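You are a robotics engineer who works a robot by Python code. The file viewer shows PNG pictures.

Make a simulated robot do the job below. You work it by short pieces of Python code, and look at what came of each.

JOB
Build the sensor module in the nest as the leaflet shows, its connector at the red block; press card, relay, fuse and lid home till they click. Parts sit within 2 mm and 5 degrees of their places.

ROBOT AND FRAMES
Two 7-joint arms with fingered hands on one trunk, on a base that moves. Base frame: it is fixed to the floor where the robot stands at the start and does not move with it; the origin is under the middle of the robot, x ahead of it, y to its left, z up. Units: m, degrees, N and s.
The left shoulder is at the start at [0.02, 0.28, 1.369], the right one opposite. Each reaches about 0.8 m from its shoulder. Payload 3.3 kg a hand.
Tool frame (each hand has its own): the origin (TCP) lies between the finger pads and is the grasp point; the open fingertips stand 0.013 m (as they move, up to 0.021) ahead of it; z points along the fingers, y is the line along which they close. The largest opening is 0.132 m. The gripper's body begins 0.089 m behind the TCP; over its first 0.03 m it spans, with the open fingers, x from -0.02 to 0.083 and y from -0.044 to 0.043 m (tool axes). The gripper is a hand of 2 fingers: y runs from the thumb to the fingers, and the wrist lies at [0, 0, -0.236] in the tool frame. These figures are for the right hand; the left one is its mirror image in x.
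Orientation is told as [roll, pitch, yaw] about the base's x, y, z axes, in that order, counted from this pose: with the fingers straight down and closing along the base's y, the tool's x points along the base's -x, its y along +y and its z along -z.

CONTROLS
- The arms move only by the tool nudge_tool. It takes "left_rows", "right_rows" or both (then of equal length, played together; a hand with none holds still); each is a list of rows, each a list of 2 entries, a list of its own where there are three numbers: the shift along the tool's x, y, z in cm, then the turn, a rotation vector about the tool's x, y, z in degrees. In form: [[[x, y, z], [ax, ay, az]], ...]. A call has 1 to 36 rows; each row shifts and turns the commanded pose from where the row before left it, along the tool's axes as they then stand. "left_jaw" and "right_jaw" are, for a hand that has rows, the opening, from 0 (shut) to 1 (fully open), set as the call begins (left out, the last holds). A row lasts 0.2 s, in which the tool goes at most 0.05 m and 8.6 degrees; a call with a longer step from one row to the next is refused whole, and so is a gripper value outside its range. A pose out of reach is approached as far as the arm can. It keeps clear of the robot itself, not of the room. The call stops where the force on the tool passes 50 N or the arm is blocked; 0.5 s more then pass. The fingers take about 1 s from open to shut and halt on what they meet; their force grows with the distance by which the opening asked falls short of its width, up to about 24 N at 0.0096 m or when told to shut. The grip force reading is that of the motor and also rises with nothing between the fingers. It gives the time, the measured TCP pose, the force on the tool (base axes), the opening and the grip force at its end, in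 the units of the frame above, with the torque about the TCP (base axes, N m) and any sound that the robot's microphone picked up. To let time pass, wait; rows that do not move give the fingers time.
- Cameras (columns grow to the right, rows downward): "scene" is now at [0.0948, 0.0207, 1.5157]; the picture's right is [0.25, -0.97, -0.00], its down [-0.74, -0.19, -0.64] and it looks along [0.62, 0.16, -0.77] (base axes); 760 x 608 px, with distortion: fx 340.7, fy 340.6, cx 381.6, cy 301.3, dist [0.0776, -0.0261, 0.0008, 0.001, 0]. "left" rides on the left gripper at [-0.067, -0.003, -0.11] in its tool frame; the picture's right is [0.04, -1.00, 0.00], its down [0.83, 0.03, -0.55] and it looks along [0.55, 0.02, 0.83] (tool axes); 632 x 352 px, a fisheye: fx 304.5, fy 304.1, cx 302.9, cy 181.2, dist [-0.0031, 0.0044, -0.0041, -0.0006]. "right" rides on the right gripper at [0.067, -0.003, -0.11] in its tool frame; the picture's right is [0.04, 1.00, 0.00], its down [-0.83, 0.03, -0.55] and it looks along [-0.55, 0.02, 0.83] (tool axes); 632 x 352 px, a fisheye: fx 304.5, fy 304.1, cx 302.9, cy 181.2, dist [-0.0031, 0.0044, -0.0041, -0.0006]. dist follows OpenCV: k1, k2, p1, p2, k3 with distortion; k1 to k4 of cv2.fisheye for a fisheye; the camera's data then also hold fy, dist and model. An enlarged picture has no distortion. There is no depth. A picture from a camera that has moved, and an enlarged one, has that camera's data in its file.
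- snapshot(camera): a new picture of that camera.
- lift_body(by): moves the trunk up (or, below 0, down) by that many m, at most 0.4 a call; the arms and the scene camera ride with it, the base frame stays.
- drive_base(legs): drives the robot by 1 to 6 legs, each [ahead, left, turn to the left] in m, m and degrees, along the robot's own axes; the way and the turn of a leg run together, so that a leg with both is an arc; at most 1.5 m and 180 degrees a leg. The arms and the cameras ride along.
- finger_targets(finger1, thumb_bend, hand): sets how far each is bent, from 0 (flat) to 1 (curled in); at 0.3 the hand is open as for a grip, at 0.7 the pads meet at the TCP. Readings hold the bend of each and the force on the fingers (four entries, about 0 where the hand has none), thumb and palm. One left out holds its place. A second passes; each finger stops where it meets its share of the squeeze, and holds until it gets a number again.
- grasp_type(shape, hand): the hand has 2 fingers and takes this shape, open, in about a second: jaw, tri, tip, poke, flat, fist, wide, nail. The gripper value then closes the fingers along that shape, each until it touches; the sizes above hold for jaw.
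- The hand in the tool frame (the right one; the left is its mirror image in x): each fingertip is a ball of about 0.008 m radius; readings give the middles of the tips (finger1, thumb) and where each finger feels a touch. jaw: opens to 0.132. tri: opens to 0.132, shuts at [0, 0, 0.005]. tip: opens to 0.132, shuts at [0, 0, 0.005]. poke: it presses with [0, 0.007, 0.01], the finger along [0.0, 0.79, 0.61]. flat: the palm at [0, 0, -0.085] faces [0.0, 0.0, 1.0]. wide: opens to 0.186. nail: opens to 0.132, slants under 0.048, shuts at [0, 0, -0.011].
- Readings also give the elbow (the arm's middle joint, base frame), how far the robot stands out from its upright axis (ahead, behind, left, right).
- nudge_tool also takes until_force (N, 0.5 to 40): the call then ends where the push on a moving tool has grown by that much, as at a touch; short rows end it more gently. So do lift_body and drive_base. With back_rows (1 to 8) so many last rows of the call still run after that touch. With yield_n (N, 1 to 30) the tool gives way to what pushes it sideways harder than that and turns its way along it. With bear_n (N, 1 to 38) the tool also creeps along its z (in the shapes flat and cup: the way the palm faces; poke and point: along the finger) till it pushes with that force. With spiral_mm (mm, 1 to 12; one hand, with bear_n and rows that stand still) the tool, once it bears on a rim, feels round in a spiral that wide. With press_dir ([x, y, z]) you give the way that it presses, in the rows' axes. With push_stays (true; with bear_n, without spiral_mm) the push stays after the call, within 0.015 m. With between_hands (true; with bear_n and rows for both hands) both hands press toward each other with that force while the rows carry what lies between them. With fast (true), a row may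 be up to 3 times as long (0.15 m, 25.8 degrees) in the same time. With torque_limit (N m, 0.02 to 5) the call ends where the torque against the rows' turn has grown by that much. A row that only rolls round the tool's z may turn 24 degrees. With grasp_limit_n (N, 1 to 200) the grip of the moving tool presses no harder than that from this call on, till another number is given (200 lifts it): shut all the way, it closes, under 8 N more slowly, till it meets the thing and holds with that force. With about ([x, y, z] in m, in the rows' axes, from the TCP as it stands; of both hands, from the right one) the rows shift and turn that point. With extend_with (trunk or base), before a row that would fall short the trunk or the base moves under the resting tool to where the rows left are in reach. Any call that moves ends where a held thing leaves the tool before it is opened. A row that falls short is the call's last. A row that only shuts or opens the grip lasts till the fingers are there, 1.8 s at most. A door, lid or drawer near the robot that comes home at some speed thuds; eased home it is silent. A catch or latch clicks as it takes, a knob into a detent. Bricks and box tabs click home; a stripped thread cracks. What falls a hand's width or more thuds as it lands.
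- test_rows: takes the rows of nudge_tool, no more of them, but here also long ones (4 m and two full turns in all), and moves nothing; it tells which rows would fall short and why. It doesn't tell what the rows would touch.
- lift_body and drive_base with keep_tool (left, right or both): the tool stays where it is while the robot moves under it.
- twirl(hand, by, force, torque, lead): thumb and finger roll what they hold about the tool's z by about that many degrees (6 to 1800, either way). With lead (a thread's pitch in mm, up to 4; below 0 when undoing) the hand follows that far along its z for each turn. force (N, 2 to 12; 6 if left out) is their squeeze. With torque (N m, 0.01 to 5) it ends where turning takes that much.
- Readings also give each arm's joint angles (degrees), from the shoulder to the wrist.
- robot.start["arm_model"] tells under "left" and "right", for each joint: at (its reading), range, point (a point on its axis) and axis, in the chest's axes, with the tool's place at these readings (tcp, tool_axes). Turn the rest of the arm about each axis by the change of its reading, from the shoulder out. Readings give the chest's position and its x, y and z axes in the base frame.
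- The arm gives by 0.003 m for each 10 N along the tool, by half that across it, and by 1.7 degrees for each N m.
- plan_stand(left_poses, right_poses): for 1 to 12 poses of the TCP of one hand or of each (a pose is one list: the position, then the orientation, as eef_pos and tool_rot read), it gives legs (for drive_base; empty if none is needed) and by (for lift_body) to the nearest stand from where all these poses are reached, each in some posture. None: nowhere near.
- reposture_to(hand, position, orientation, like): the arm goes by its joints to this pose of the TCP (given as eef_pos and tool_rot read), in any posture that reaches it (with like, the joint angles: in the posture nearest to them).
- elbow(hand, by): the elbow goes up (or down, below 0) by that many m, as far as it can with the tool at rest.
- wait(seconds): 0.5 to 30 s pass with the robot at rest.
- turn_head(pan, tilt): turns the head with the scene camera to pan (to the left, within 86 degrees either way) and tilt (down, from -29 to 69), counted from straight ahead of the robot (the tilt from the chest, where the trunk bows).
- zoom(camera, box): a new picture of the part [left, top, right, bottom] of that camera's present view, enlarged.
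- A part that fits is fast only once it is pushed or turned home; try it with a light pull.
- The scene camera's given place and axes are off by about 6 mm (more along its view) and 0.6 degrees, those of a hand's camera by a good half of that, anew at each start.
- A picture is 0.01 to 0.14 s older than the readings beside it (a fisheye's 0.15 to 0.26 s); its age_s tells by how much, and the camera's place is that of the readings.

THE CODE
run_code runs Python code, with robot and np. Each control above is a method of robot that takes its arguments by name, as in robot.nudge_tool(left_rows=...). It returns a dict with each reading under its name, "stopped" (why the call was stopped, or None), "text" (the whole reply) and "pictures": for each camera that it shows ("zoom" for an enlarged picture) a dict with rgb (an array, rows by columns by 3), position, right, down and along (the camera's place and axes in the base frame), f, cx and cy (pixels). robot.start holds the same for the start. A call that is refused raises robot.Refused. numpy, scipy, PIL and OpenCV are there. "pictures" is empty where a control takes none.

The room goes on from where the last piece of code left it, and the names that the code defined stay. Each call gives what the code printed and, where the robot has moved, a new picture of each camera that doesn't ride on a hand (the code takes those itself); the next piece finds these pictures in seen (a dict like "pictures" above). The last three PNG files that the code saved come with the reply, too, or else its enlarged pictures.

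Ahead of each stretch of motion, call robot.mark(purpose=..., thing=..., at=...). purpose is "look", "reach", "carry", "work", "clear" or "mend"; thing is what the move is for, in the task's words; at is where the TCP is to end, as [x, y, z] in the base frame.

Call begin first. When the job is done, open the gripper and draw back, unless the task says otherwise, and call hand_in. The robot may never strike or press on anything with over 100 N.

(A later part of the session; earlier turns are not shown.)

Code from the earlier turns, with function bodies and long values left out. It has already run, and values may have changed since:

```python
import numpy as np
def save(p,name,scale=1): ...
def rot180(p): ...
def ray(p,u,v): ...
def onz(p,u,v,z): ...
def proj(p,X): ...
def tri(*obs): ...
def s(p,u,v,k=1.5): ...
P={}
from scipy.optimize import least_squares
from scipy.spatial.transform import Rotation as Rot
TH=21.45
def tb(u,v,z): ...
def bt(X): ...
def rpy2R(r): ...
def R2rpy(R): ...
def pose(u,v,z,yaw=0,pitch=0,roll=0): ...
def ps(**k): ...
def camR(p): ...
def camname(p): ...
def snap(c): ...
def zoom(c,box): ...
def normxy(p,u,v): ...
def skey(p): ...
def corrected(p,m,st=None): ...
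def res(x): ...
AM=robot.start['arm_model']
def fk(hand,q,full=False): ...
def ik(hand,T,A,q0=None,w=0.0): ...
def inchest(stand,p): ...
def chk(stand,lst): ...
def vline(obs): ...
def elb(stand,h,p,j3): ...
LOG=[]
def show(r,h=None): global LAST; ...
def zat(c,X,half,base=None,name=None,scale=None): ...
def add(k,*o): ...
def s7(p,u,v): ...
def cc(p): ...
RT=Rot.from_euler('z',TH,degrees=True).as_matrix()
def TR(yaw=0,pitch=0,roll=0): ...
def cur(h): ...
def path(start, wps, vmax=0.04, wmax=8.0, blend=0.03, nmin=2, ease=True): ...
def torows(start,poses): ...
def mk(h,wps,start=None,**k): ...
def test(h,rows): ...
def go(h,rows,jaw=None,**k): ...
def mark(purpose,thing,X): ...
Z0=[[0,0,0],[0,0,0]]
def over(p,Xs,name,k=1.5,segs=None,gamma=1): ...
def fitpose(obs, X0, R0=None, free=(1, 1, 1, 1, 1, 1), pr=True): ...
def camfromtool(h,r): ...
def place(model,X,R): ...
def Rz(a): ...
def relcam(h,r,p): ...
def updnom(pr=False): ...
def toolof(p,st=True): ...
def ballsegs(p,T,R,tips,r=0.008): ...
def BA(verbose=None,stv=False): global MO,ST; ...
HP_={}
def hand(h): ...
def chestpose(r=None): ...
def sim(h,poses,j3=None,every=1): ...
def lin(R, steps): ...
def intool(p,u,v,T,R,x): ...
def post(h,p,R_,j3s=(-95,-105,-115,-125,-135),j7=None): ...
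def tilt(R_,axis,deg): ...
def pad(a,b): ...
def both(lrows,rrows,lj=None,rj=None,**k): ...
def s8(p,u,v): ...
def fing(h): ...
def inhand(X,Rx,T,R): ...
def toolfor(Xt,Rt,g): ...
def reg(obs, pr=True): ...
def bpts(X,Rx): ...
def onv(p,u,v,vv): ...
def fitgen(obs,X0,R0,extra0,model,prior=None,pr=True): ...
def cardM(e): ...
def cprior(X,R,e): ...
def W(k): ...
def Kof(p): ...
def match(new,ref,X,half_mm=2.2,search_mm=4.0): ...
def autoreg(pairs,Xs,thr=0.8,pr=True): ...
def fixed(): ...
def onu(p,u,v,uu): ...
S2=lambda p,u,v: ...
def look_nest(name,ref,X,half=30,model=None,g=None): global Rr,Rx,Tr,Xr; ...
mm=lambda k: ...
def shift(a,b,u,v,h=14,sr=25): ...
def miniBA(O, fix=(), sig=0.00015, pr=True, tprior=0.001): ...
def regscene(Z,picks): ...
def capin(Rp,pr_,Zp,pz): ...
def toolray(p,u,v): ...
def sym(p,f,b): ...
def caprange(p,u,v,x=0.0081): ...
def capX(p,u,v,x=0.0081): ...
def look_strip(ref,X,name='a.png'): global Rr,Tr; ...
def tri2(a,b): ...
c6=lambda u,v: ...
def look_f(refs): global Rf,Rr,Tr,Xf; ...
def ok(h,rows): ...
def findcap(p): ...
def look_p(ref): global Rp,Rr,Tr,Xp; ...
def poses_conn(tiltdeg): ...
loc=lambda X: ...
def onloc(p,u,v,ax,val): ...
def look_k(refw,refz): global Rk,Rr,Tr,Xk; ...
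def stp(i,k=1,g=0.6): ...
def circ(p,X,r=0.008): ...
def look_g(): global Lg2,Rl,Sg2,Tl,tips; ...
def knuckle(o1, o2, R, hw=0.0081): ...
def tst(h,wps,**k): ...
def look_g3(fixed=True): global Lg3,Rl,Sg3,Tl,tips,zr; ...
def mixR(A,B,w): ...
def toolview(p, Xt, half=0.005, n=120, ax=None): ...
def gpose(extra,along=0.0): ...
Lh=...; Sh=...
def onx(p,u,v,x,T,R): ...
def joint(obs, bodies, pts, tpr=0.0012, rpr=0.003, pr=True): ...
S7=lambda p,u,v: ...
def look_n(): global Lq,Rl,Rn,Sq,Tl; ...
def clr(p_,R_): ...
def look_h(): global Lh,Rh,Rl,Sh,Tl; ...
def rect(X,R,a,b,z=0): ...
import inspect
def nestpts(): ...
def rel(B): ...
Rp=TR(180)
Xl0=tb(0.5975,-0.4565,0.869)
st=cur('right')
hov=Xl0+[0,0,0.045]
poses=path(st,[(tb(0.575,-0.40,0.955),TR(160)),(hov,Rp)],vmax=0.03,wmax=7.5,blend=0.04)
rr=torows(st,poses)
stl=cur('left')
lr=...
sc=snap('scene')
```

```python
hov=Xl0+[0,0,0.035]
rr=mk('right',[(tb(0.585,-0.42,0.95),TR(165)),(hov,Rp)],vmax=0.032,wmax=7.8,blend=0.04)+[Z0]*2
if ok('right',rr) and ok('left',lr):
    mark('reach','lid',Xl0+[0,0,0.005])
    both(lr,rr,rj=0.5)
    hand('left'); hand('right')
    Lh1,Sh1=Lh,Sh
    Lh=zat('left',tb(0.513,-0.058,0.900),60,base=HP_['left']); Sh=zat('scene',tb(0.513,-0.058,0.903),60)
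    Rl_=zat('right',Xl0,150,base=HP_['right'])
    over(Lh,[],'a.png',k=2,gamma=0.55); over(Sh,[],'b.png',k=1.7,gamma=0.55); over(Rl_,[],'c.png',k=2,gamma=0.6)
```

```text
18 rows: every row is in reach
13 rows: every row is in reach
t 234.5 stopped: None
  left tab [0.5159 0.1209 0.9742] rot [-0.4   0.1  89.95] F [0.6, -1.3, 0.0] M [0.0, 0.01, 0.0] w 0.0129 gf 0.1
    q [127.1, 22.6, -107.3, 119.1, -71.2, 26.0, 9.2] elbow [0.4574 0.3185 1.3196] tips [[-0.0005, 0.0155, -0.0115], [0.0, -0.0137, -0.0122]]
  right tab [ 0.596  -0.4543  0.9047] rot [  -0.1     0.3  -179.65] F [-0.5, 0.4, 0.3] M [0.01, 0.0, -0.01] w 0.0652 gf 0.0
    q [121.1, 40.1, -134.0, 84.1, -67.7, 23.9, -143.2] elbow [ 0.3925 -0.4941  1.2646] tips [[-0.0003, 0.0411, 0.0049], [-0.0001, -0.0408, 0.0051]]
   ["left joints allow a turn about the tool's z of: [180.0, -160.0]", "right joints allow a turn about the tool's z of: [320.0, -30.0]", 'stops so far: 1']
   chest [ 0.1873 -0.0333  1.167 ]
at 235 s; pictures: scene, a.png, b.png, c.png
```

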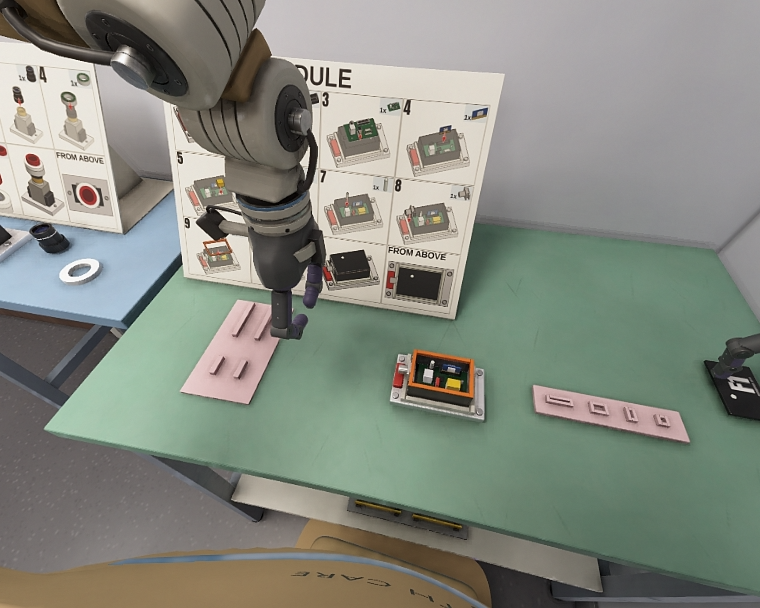

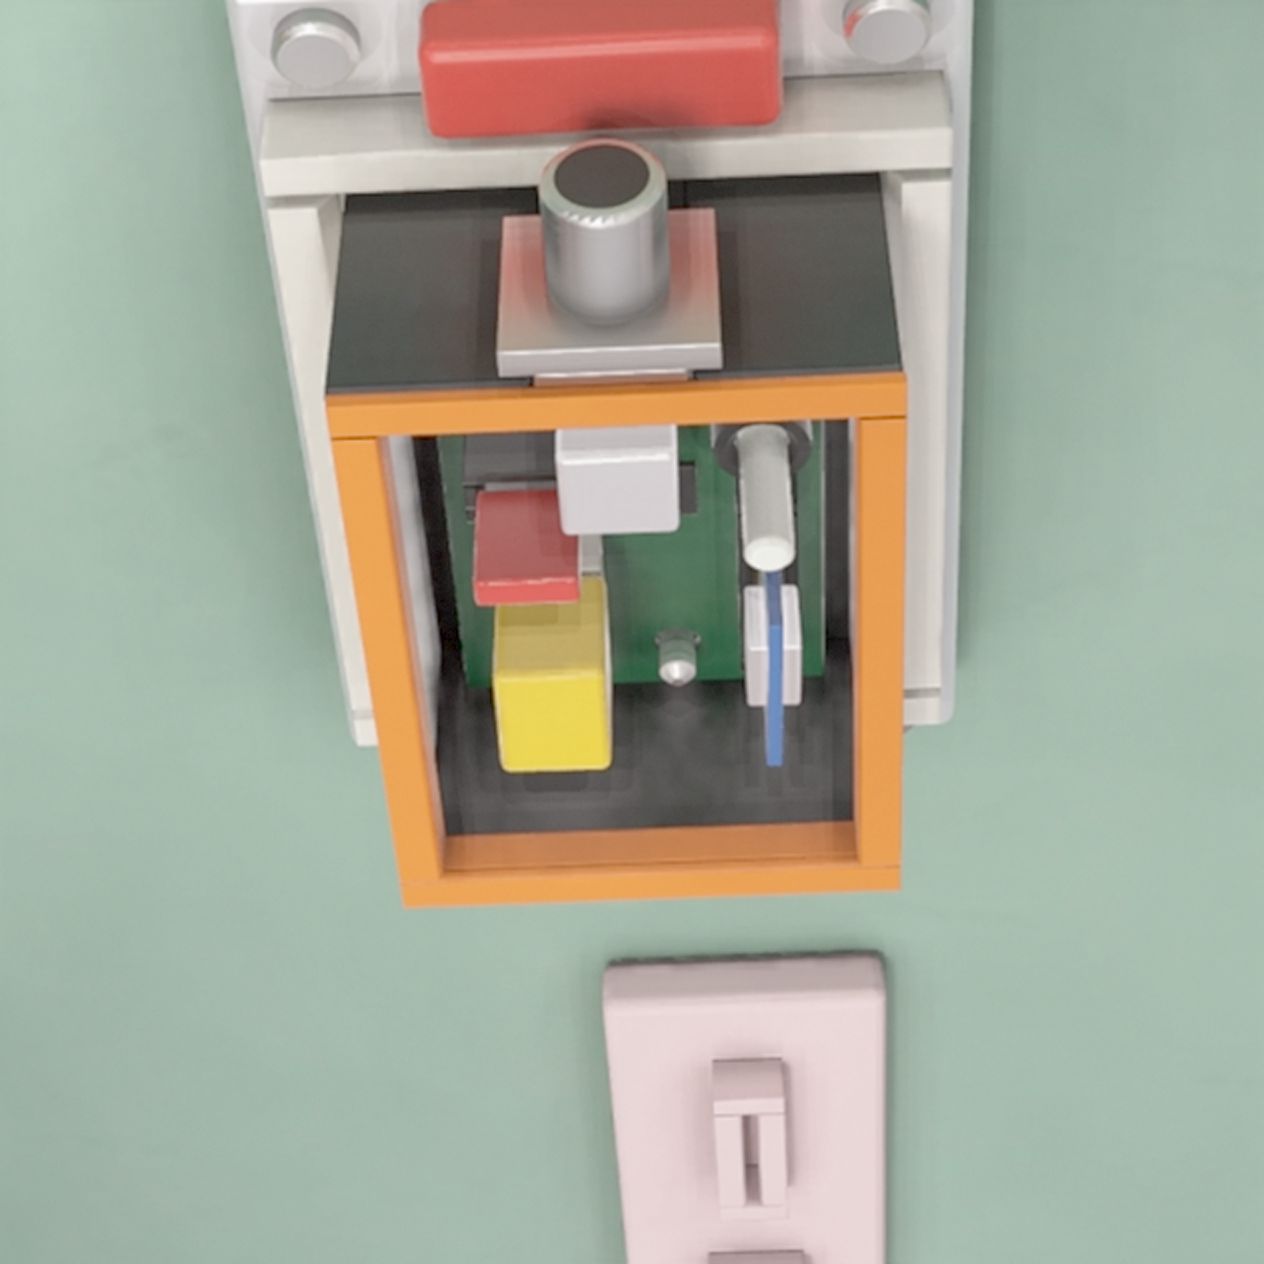

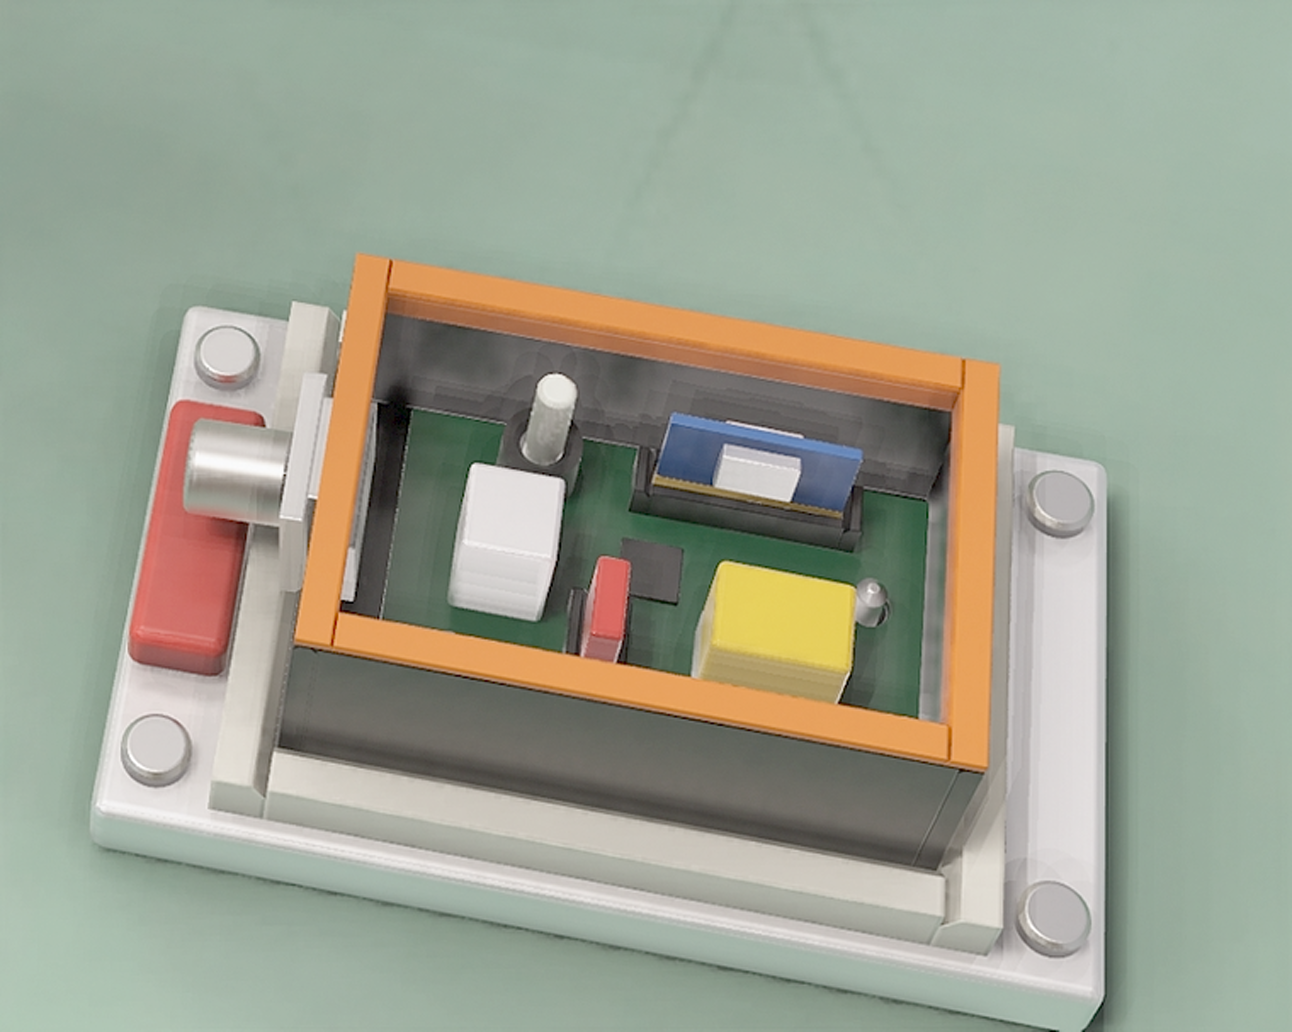

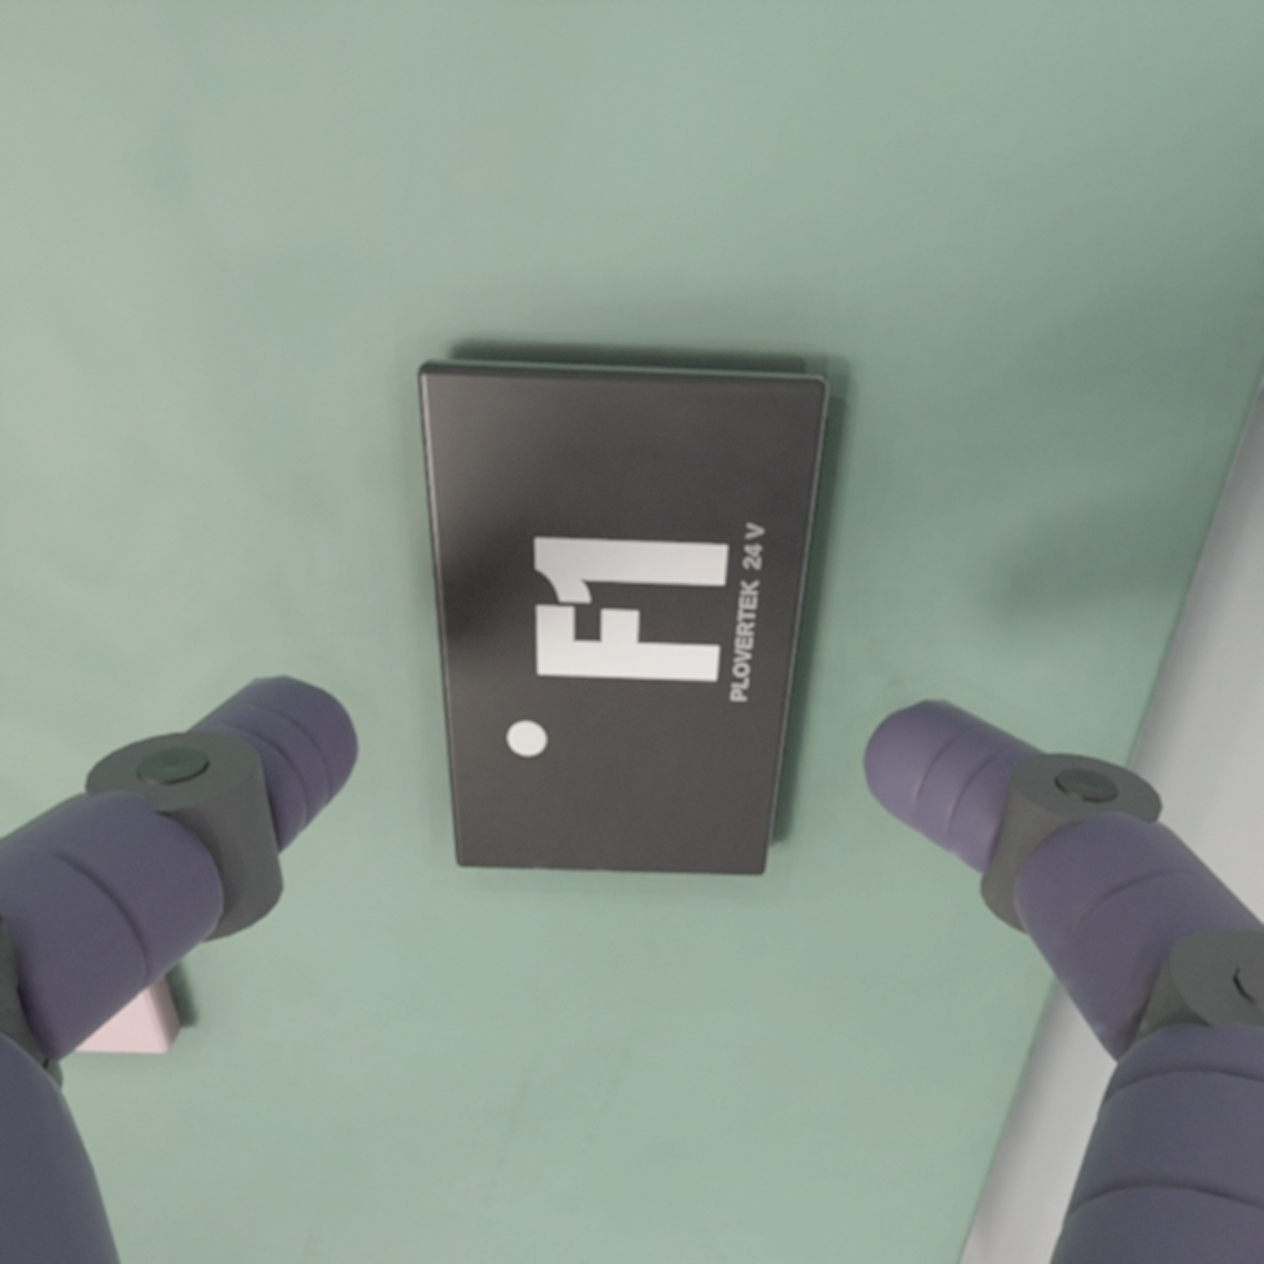

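```python
Sl=zat('scene',tb(0.597,-0.456,0.875),55); over(Sl,[],'a.png',k=1.7,gamma=0.55)
Rl2=zat('right',Xl0,92,base=HP_['right']); over(Rl2,[],'b.png',k=2,gamma=0.5)
```

```text
at 235 s; pictures: a.png, b.png
```

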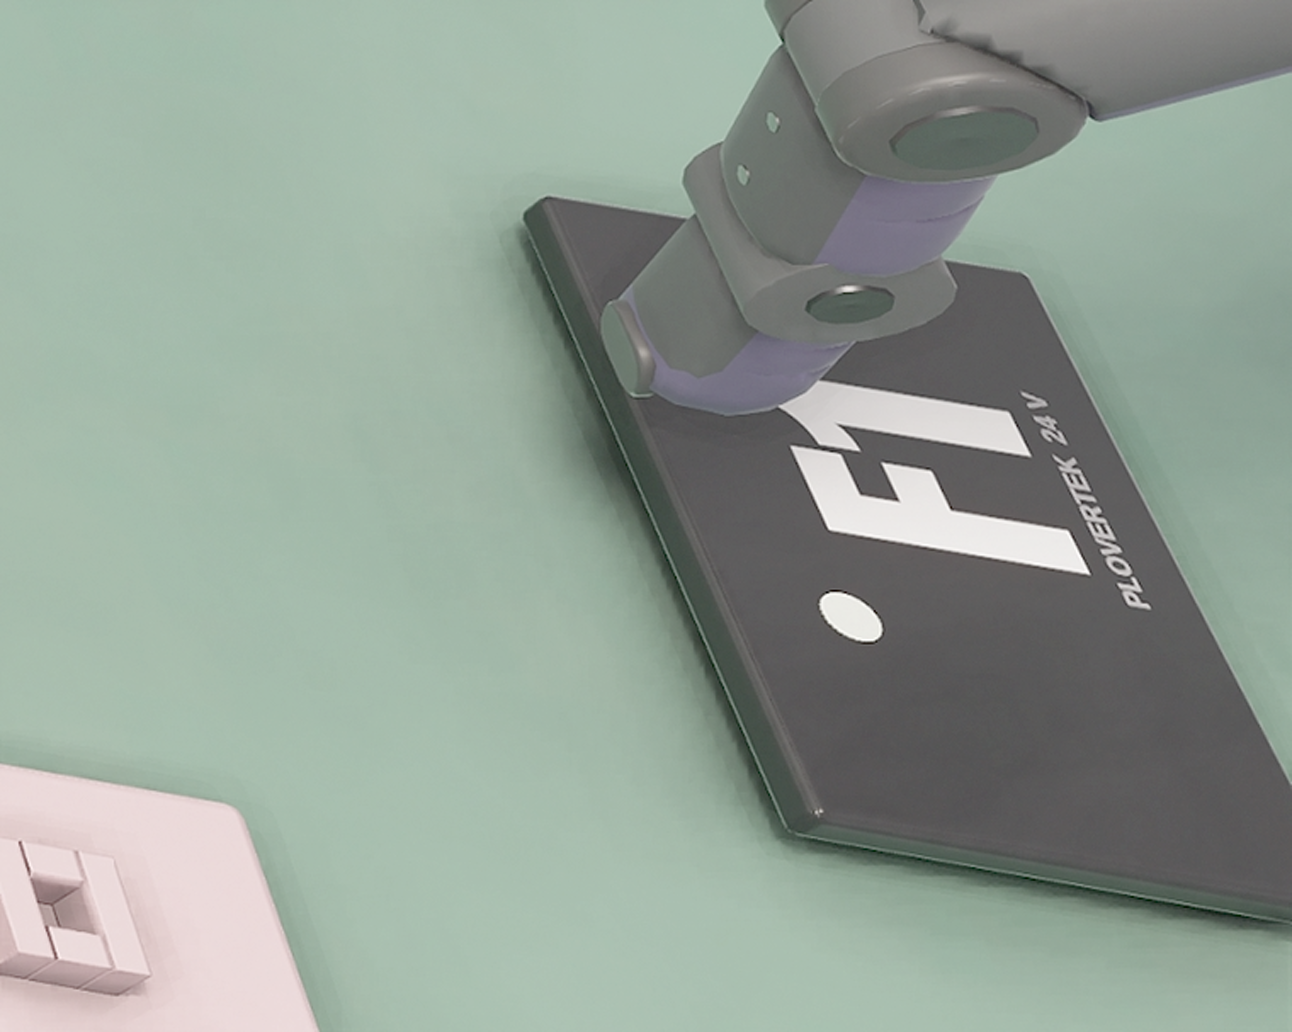

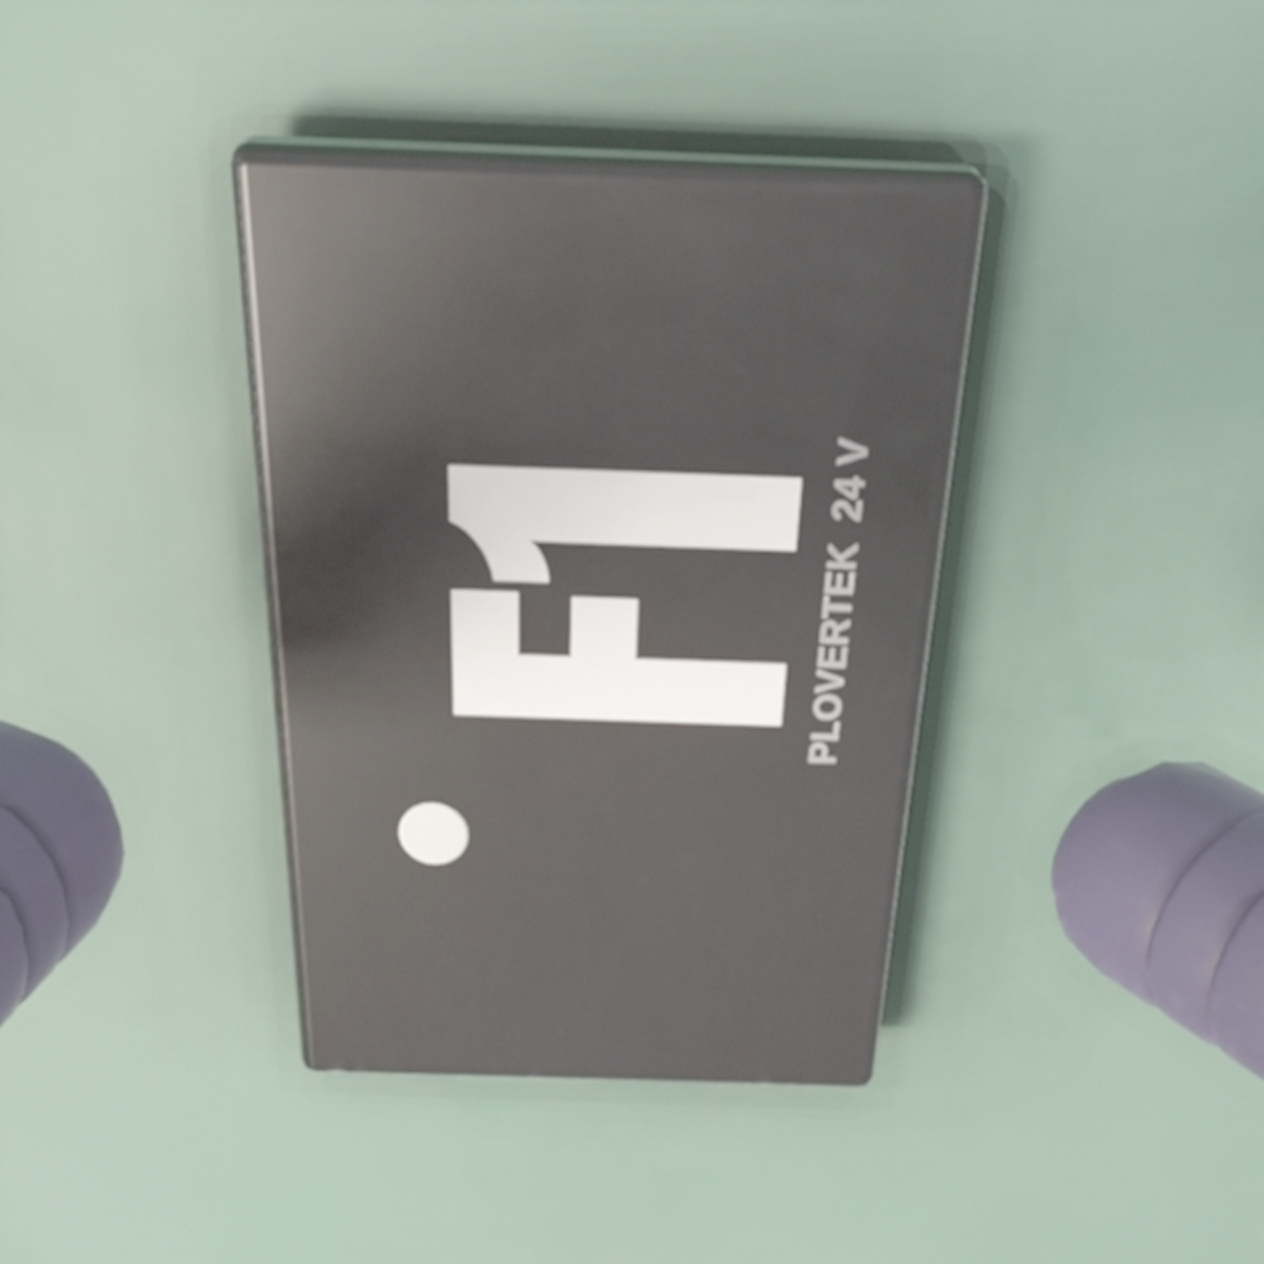

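```python
FE={'dot':((433.5,833.5),(851,617)),'F0':((453,715),(828,531)),'F1':((783,726),(1091,576)),'F2':((787,663),(1071,530)),'F3':((451,589),(791,446)),'I1':((803,477),(1011,410)),'I2':((797,552),(1031,458))}
T3={}
for k,(a,b) in FE.items():
    X,e=tri((cc(Rl2),*S2(Rl2,*a)[1:]),(cc(Sl),*S7(Sl,*b)[1:])); T3[k]=X; print(k,np.round(bt(X)*1000,1),e)
zt=np.mean([X[2] for X in T3.values()]); print(zt)
Tr,Rr=toolof(HP_['right']); print('tool',bt(Tr)*1000,Rot.from_matrix(RT.T@Rr).as_euler('xyz',degrees=True))
for z in (zt-0.0005,0.8685,0.8695):
    C=[onz(cc(Rl2),*S2(Rl2,*a)[1:],z) for a in ((231,154),(988,180),(872,1086),(304,1069))]
    Cb=np.array([bt(c) for c in C])*1000; print(z,np.round(Cb,1).tolist(),'centre',np.round(Cb.mean(0),1),'sides',np.round([np.linalg.norm(Cb[i]-Cb[(i+1)%4]) for i in range(4)],1))
```

```text
dot [ 582.7 -439.9  871.2] [0.7, 0.7]
F0 [ 594.  -441.8  871.1] [0.7, 0.7]
F1 [ 594.1 -469.6  870.9] [0.6, 0.6]
F2 [ 599.9 -469.5  871.2] [0.7, 0.7]
F3 [ 605.1 -441.8  871.2] [0.7, 0.7]
I1 [ 615.5 -469.4  871.3] [0.6, 0.6]
I2 [ 609.4 -469.5  870.9] [0.6, 0.6]
0.871128032418692
tool [ 597.7794 -453.8251  905.5938] [179.9374  -0.2657   0.1622]
0.870628032418692 [[637.4, -426.1, 870.6], [637.9, -480.5, 870.6], [557.2, -480.7, 870.6], [557.0, -426.5, 870.6]] centre [ 597.4 -453.5  870.6] sides [54.4 80.7 54.3 80.4]
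0.8685 [[637.0, -425.7, 868.5], [637.5, -480.9, 868.5], [555.6, -481.1, 868.5], [555.5, -426.1, 868.5]] centre [ 596.4 -453.4  868.5] sides [55.2 81.9 55.1 81.5]
0.8695 [[637.2, -425.9, 869.5], [637.7, -480.7, 869.5], [556.4, -481.0, 869.5], [556.2, -426.3, 869.5]] centre [ 596.9 -453.4  869.5] sides [54.8 81.3 54.7 81. ]
at 235 s; pictures: none, as the robot has not moved
```

```python
Xlid=tb(0.5966,-0.4534,0.869); Rlid=TR(0.25)@np.diag([1,1,1])
Rlid=RT@Rot.from_euler('z',0.25,degrees=True).as_matrix()
Rp=TR(180.25)
Tg=Xlid+[0,0,0.0095]
rows=mk('right',[(Tg,Rp)],start=(Tr,Rr),vmax=0.006,ease=False)+lin(Rp,[(0,0,-1.5),(0,0,-1.2),(0,0,-1),(0,0,-1),(0,0,-0.8),(0,0,-0.8),(0,0,-0.8)])
if ok('right',rows):
    go('right',rows,until_force=3); fing('right')
    hand('right'); Tr,Rr=toolof(HP_['right']); print('tool',bt(Tr)*1000,Rot.from_matrix(RT.T@Rr).as_euler('xyz',degrees=True))
    Sl=zat('scene',tb(0.597,-0.446,0.870),45); over(Sl,[],'a.png',k=1.7,gamma=0.55)
    Rl3=zat('right',Xlid,125,base=HP_['right']); over(Rl3,[],'b.png',k=2,gamma=0.5,segs=[rect(Xlid,Rlid,41,27.5)])
```

```text
12 rows: every row is in reach
t 237.1 stopped: stopped in row 10 (right hand): the force on the tool changed by as much as was asked; the commanded pose now lies on the row's line, as far along as the tool got
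  right tab [ 0.5952 -0.4542  0.8734] rot [   0.     -0.4  -179.75] F [0.6, 0.0, -0.1] M [-0.01, -0.01, 0.04] w 0.0661 gf 0.0
    q [116.1, 40.7, -131.8, 83.1, -66.8, 20.9, -143.4] elbow [ 0.3992 -0.4973  1.2448] tips [[-0.0003, 0.0411, 0.0049], [-0.0001, -0.0408, 0.0051]]
   ["right joints allow a turn about the tool's z of: [320.0, -30.0]", 'stops so far: 1', "stopped in row 10 (right hand): the force on the tool changed by as much as was asked; the commanded pose now lies on the row's line, as far along as the tool got"]
   chest [ 0.1881 -0.0326  1.1636]
   fingers [0.1, 0.0, 0.0, 0.0, 0.0, 0.0] touch None meanF None
tool [ 595.4851 -453.7986  874.7104] [-179.9554    0.3512    0.2269]
at 237 s; pictures: scene, a.png, b.png
```

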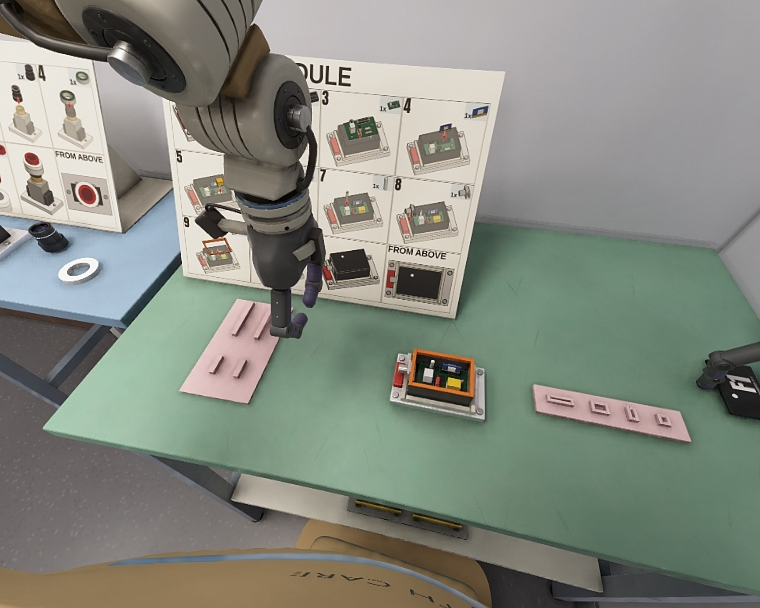

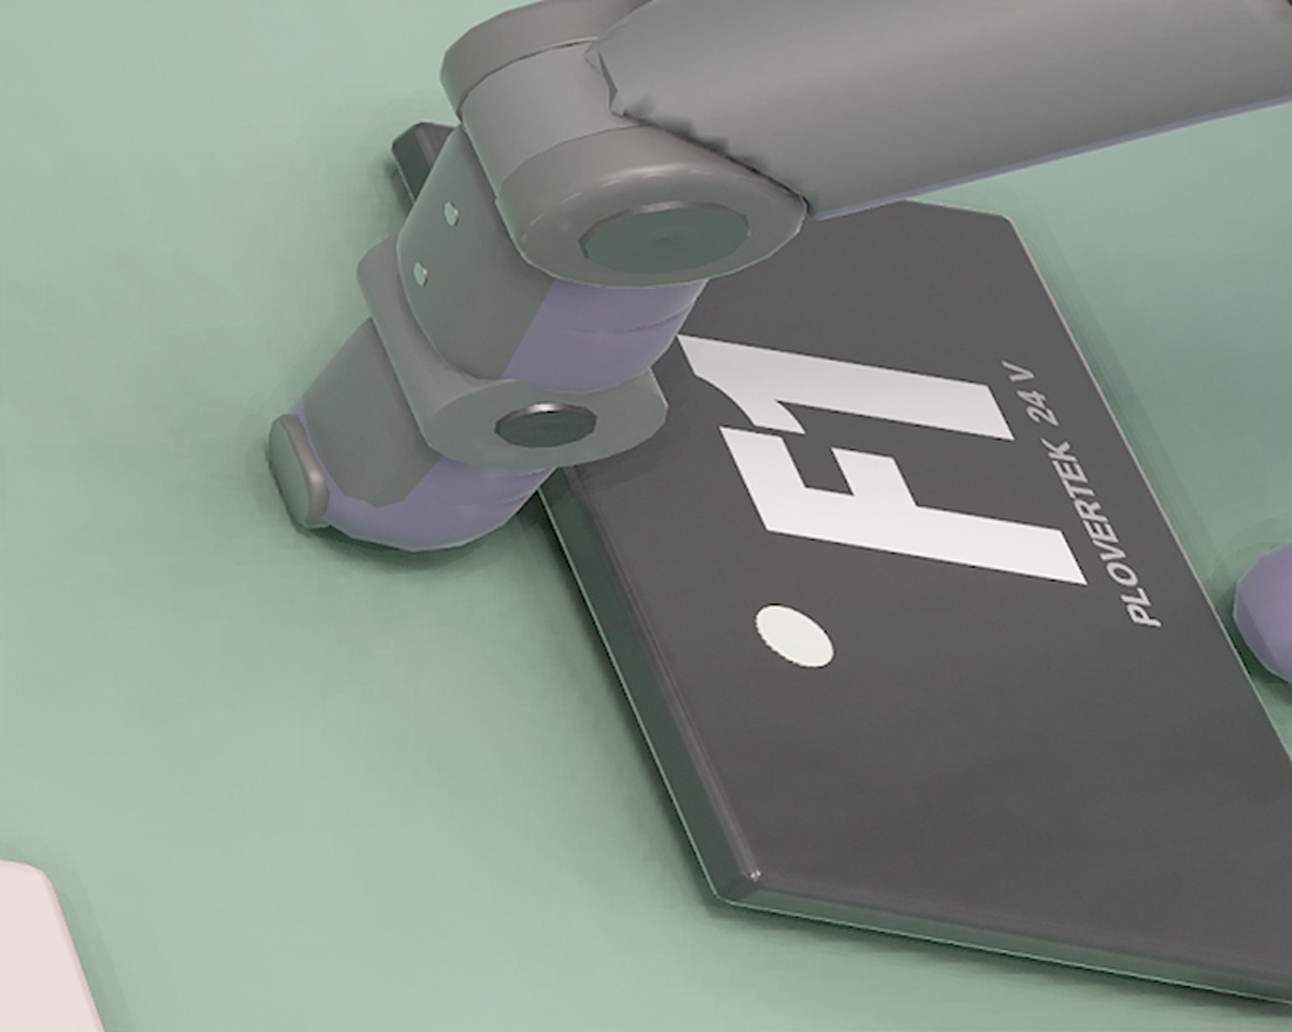

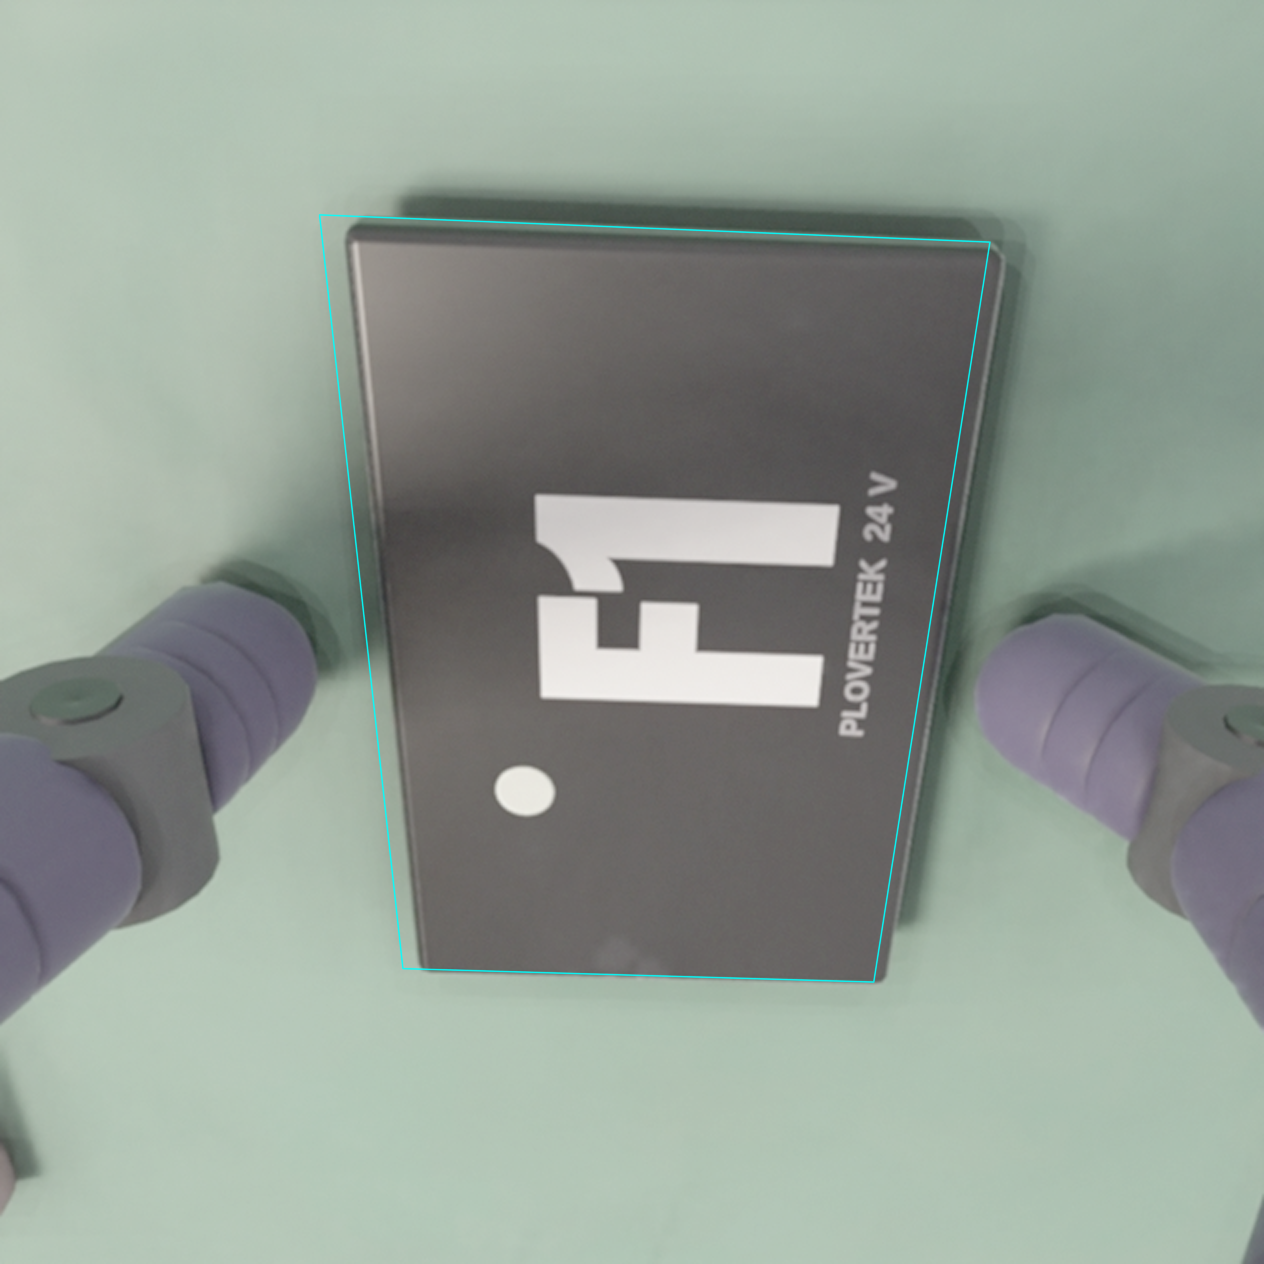

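```python
FE2={'dot':(433.5,833.5),'F0':(453,715),'F1':(783,726),'F2':(787,663),'F3':(451,589),'I1':(803,477),'I2':(797,552),'I0':(447,464),'cBL':(231,154),'cBR':(988,180),'cFR':(872,1086),'cFL':(304,1069)}
LM={k:np.round(Rlid.T@(onz(cc(Rl2),*S2(Rl2,*a)[1:],0.869 if k[0]!='c' else 0.8685)-Xlid)*1000,2) for k,a in FE2.items()}; print(LM)
pk={'dot':(525,791),'F0':(541,697),'F1':(819,707),'F2':(823,656),'F3':(538,596),'I1':(839,505),'I2':(833,566),'I0':(535,494),'cBL':(345,233),'cBR':(1008,258),'cFR':(886,984),'cFL':(419,971)}
X3,R3_=fitpose([(LM[k],*S2(Rl3,*a)) for k,a in pk.items()],Xlid,Rlid)
gl=inhand(X3,R3_,Tr,Rr); print('lid in tool',gl[0]*1000,Rot.from_matrix(gl[1]).as_euler('xyz',degrees=True))
X3,R3_=fitpose([(LM[k],*S2(Rl3,*a)) for k,a in pk.items()],Xlid,Rlid,free=(1,1,1,0,0,1))
gl=inhand(X3,R3_,Tr,Rr); print('lid in tool',gl[0]*1000,Rot.from_matrix(gl[1]).as_euler('xyz',degrees=True))
def sph(p,C,r=0.008):
    o=ray(cc(p),300,300)[0]; d=C-o; L=np.linalg.norm(d); d/=L; a=np.cross(d,[0.3,0.2,1]); a/=np.linalg.norm(a); b=np.cross(d,a)
    return [C+r*(np.cos(t)*a+np.sin(t)*b) for t in np.linspace(0,2*np.pi,60)]
tips=[Tr+Rr@np.array(t) for t in LAST['right_fingertips']]
over(Rl3,[],'b.png',k=2,gamma=0.5,segs=[rect(X3,R3_,41,27.5)]+[sph(Rl3,t) for t in tips])
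# scene view, registered on the lid
pks={'dot':(794,635.5),'F0':(767,529),'F1':(1087,585),'F2':(1063,531),'F3':(720,427),'I1':(989,385),'I2':(1015,441),'I0':(676,334)}
reg([(X3+R3_@LM[k]/1000,*S7(Sl,*a)) for k,a in pks.items()])
over(Sl,[],'a.png',k=1.7,gamma=0.55,segs=[rect(X3,R3_,41,27.5),rect(X3,R3_,41,27.5,-4.4)]+[sph(Sl,t) for t in tips])
```

```text
{'dot': array([-14.53,  14.27,   0.  ]), 'F0': array([-3.01, 12.3 ,  0.  ]), 'F1': array([ -3.02, -15.93,   0.  ]), 'F2': array([  2.76, -15.83,   0.  ]), 'F3': array([ 8.24, 12.23,  0.  ]), 'I1': array([ 18.56, -15.87,   0.  ]), 'I2': array([ 12.4 , -15.89,   0.  ]), 'I0': array([18.57, 12.33,  0.  ]), 'cBL': array([40.53, 27.53, -0.5 ]), 'cBR': array([ 40.8 , -27.64,  -0.5 ]), 'cFR': array([-41.08, -27.55,  -0.5 ]), 'cFL': array([-41.  ,  27.51,  -0.5 ])}
pose tab [ 595.5 -455.1  868.6] rpy [0.11 0.07 0.2 ] res [0.06 0.03 0.08 0.02 0.07 0.11 0.09 0.03 0.01 0.13 0.04 0.03]
lid in tool [0.038  1.3368 6.1346] [-179.9357    0.2835    0.0312]
pose tab [ 595.5 -455.1  868.6] rpy [0.   0.   0.22] res [0.08 0.03 0.07 0.03 0.07 0.12 0.1  0.03 0.03 0.12 0.04 0.06]
lid in tool [0.0521 1.333  6.1052] [179.9554   0.3512   0.0115]
reg scene [-1.51  1.08 -0.32] [-0.1  1.4 -0.8] res [0.26 0.27 0.37 0.04 0.24 0.13 0.27 0.34]
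at 237 s; pictures: b.png, a.png
```

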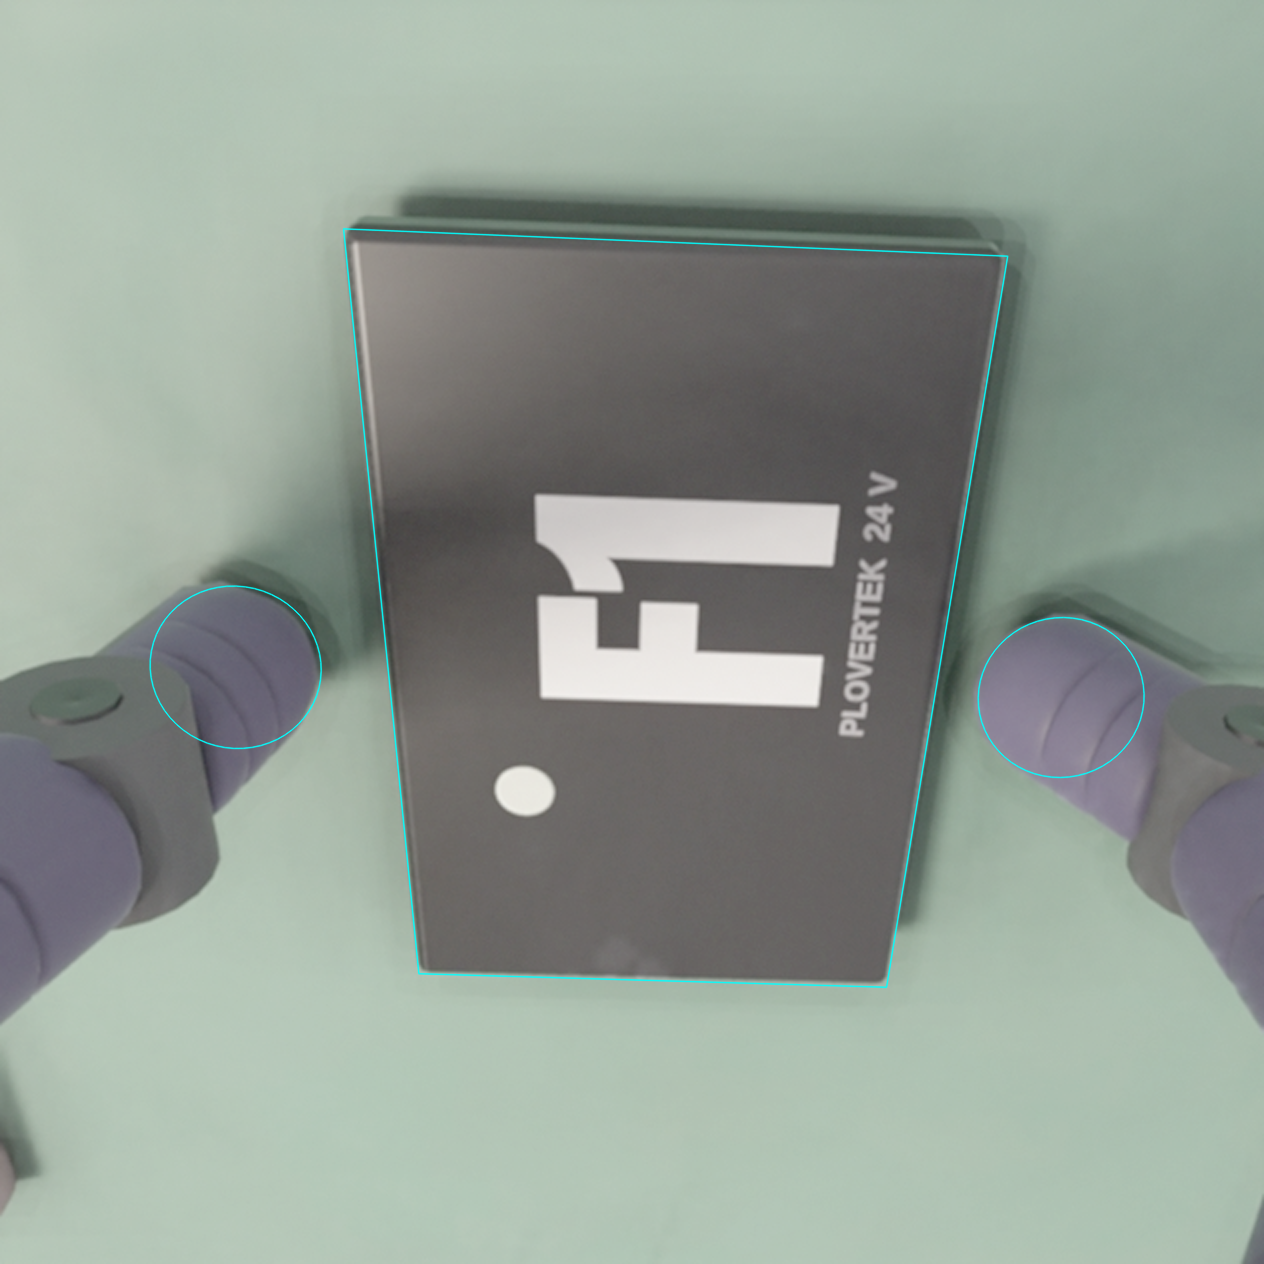

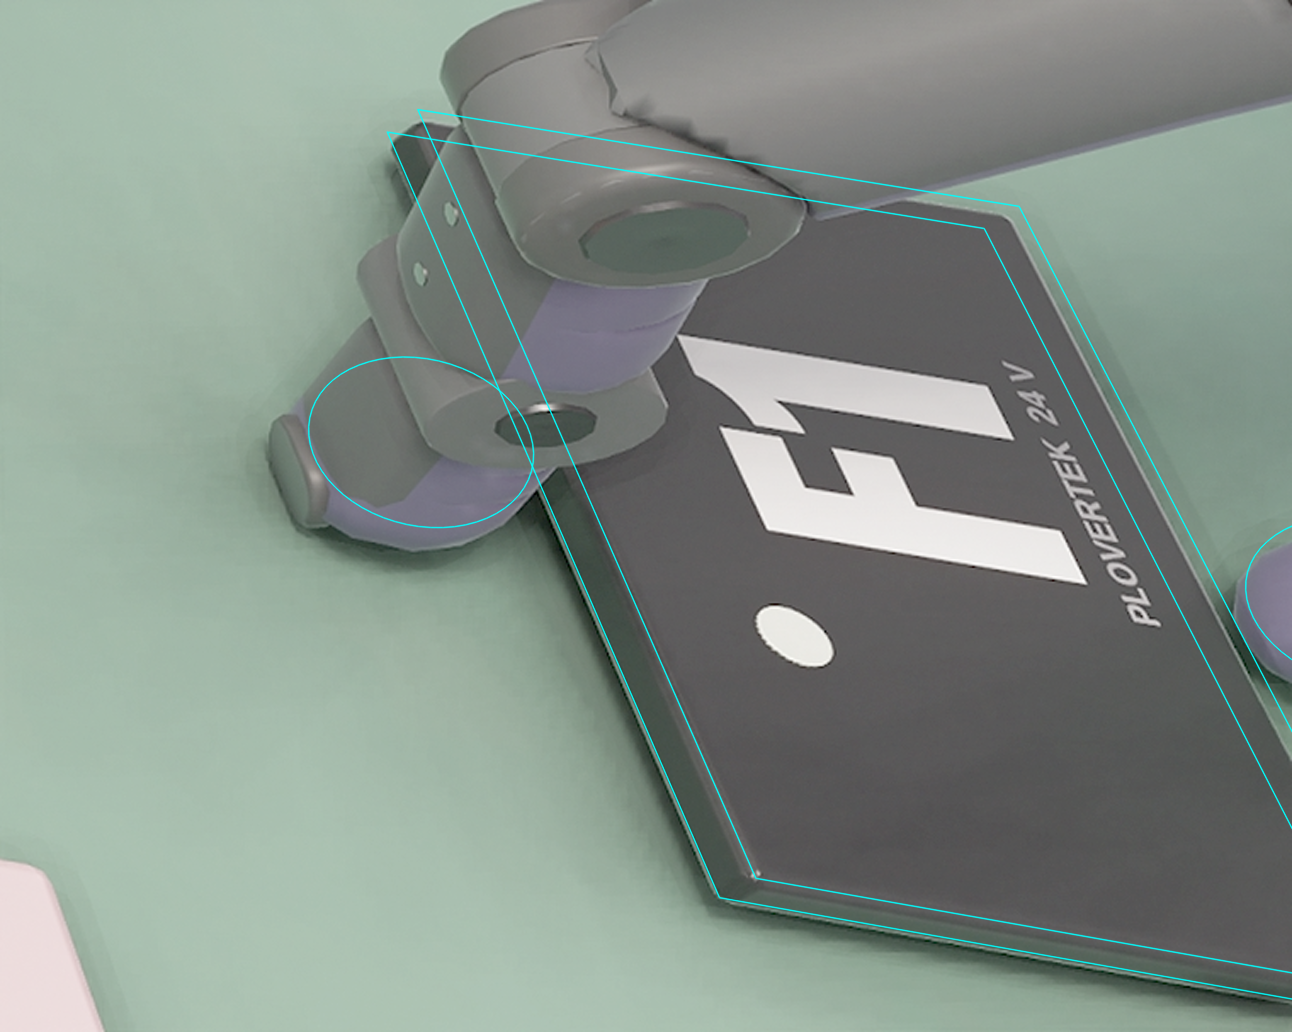

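```python
go('right',[[[0,0.11,0],[0,0,0]],Z0,Z0],bear_n=4); fing('right')
go('right',[Z0]*3,jaw=0.0,grasp_limit_n=6,bear_n=4); fing('right')
def look_l(hs=45):
    global Tr,Rr,Sl,Rl4,Rl3p
    hand('right'); Tr,Rr=toolof(HP_['right']); print('tool',bt(Tr)*1000,Rot.from_matrix(RT.T@Rr).as_euler('xyz',degrees=True))
    c=Tr+Rr@np.array([0,0,0.005])
    Sl=zat('scene',c+tb(0,0.008,0),hs); over(Sl,[],'a.png',k=1.7,gamma=0.55)
    Rl4=zoom('right',BOX); over(Rl4,[],'b.png',k=2,gamma=0.5)
u_,v_=proj(cc(HP_['right']),Tr+Rr@np.array([0,0,0.005]))[0]; BOX=[u_-125,v_-135,u_+125,v_+115]
look_l()
```

```text
t 238.2 stopped: None
  right tab [ 0.5943 -0.4552  0.8732] rot [   0.2    -0.3  -179.75] F [-0.4, 0.8, 5.2] M [-0.14, -0.12, -0.02] w 0.065 gf 0.0
    q [116.0, 40.7, -131.9, 83.0, -66.8, 20.7, -143.5] elbow [ 0.3992 -0.4973  1.2448] tips [[0.0003, 0.0405, 0.0051], [-0.0001, -0.0408, 0.0051]]
   ["right joints allow a turn about the tool's z of: [320.0, -30.0]", 'stops so far: 1']
   chest [ 0.1865 -0.0327  1.1638]
   fingers [4.7, 0.0, 0.0, 0.0, 0.0, 0.0] touch [[0.0021, 0.0412, 0.0136], None] meanF [0.41, 0.34, 3.68]
t 239.5 stopped: None
  right tab [ 0.5943 -0.4557  0.8732] rot [   0.     -0.3  -179.95] F [0.6, -0.8, 3.8] M [-0.06, -0.01, 0.0] w 0.051 gf 5.9
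    q [116.0, 40.9, -132.0, 83.0, -66.7, 20.9, -143.7] elbow [ 0.4006 -0.5009  1.2444] tips [[0.0, 0.0368, 0.0047], [-0.0003, -0.0307, 0.0052]]
   ["right joints allow a turn about the tool's z of: [320.0, -30.0]", 'stops so far: 1']
   chest [ 0.1866 -0.0328  1.1638]
   fingers [6.0, 0.0, 0.0, 0.0, 5.0, 0.1] touch [[0.0007, 0.0335, 0.008], [0.0002, -0.027, 0.0069]] meanF [-0.14, -0.08, 4.6]
tool [ 596.1171 -456.4492  874.3618] [-179.9958    0.3082    0.1287]
at 239 s; pictures: scene, a.png, b.png
```

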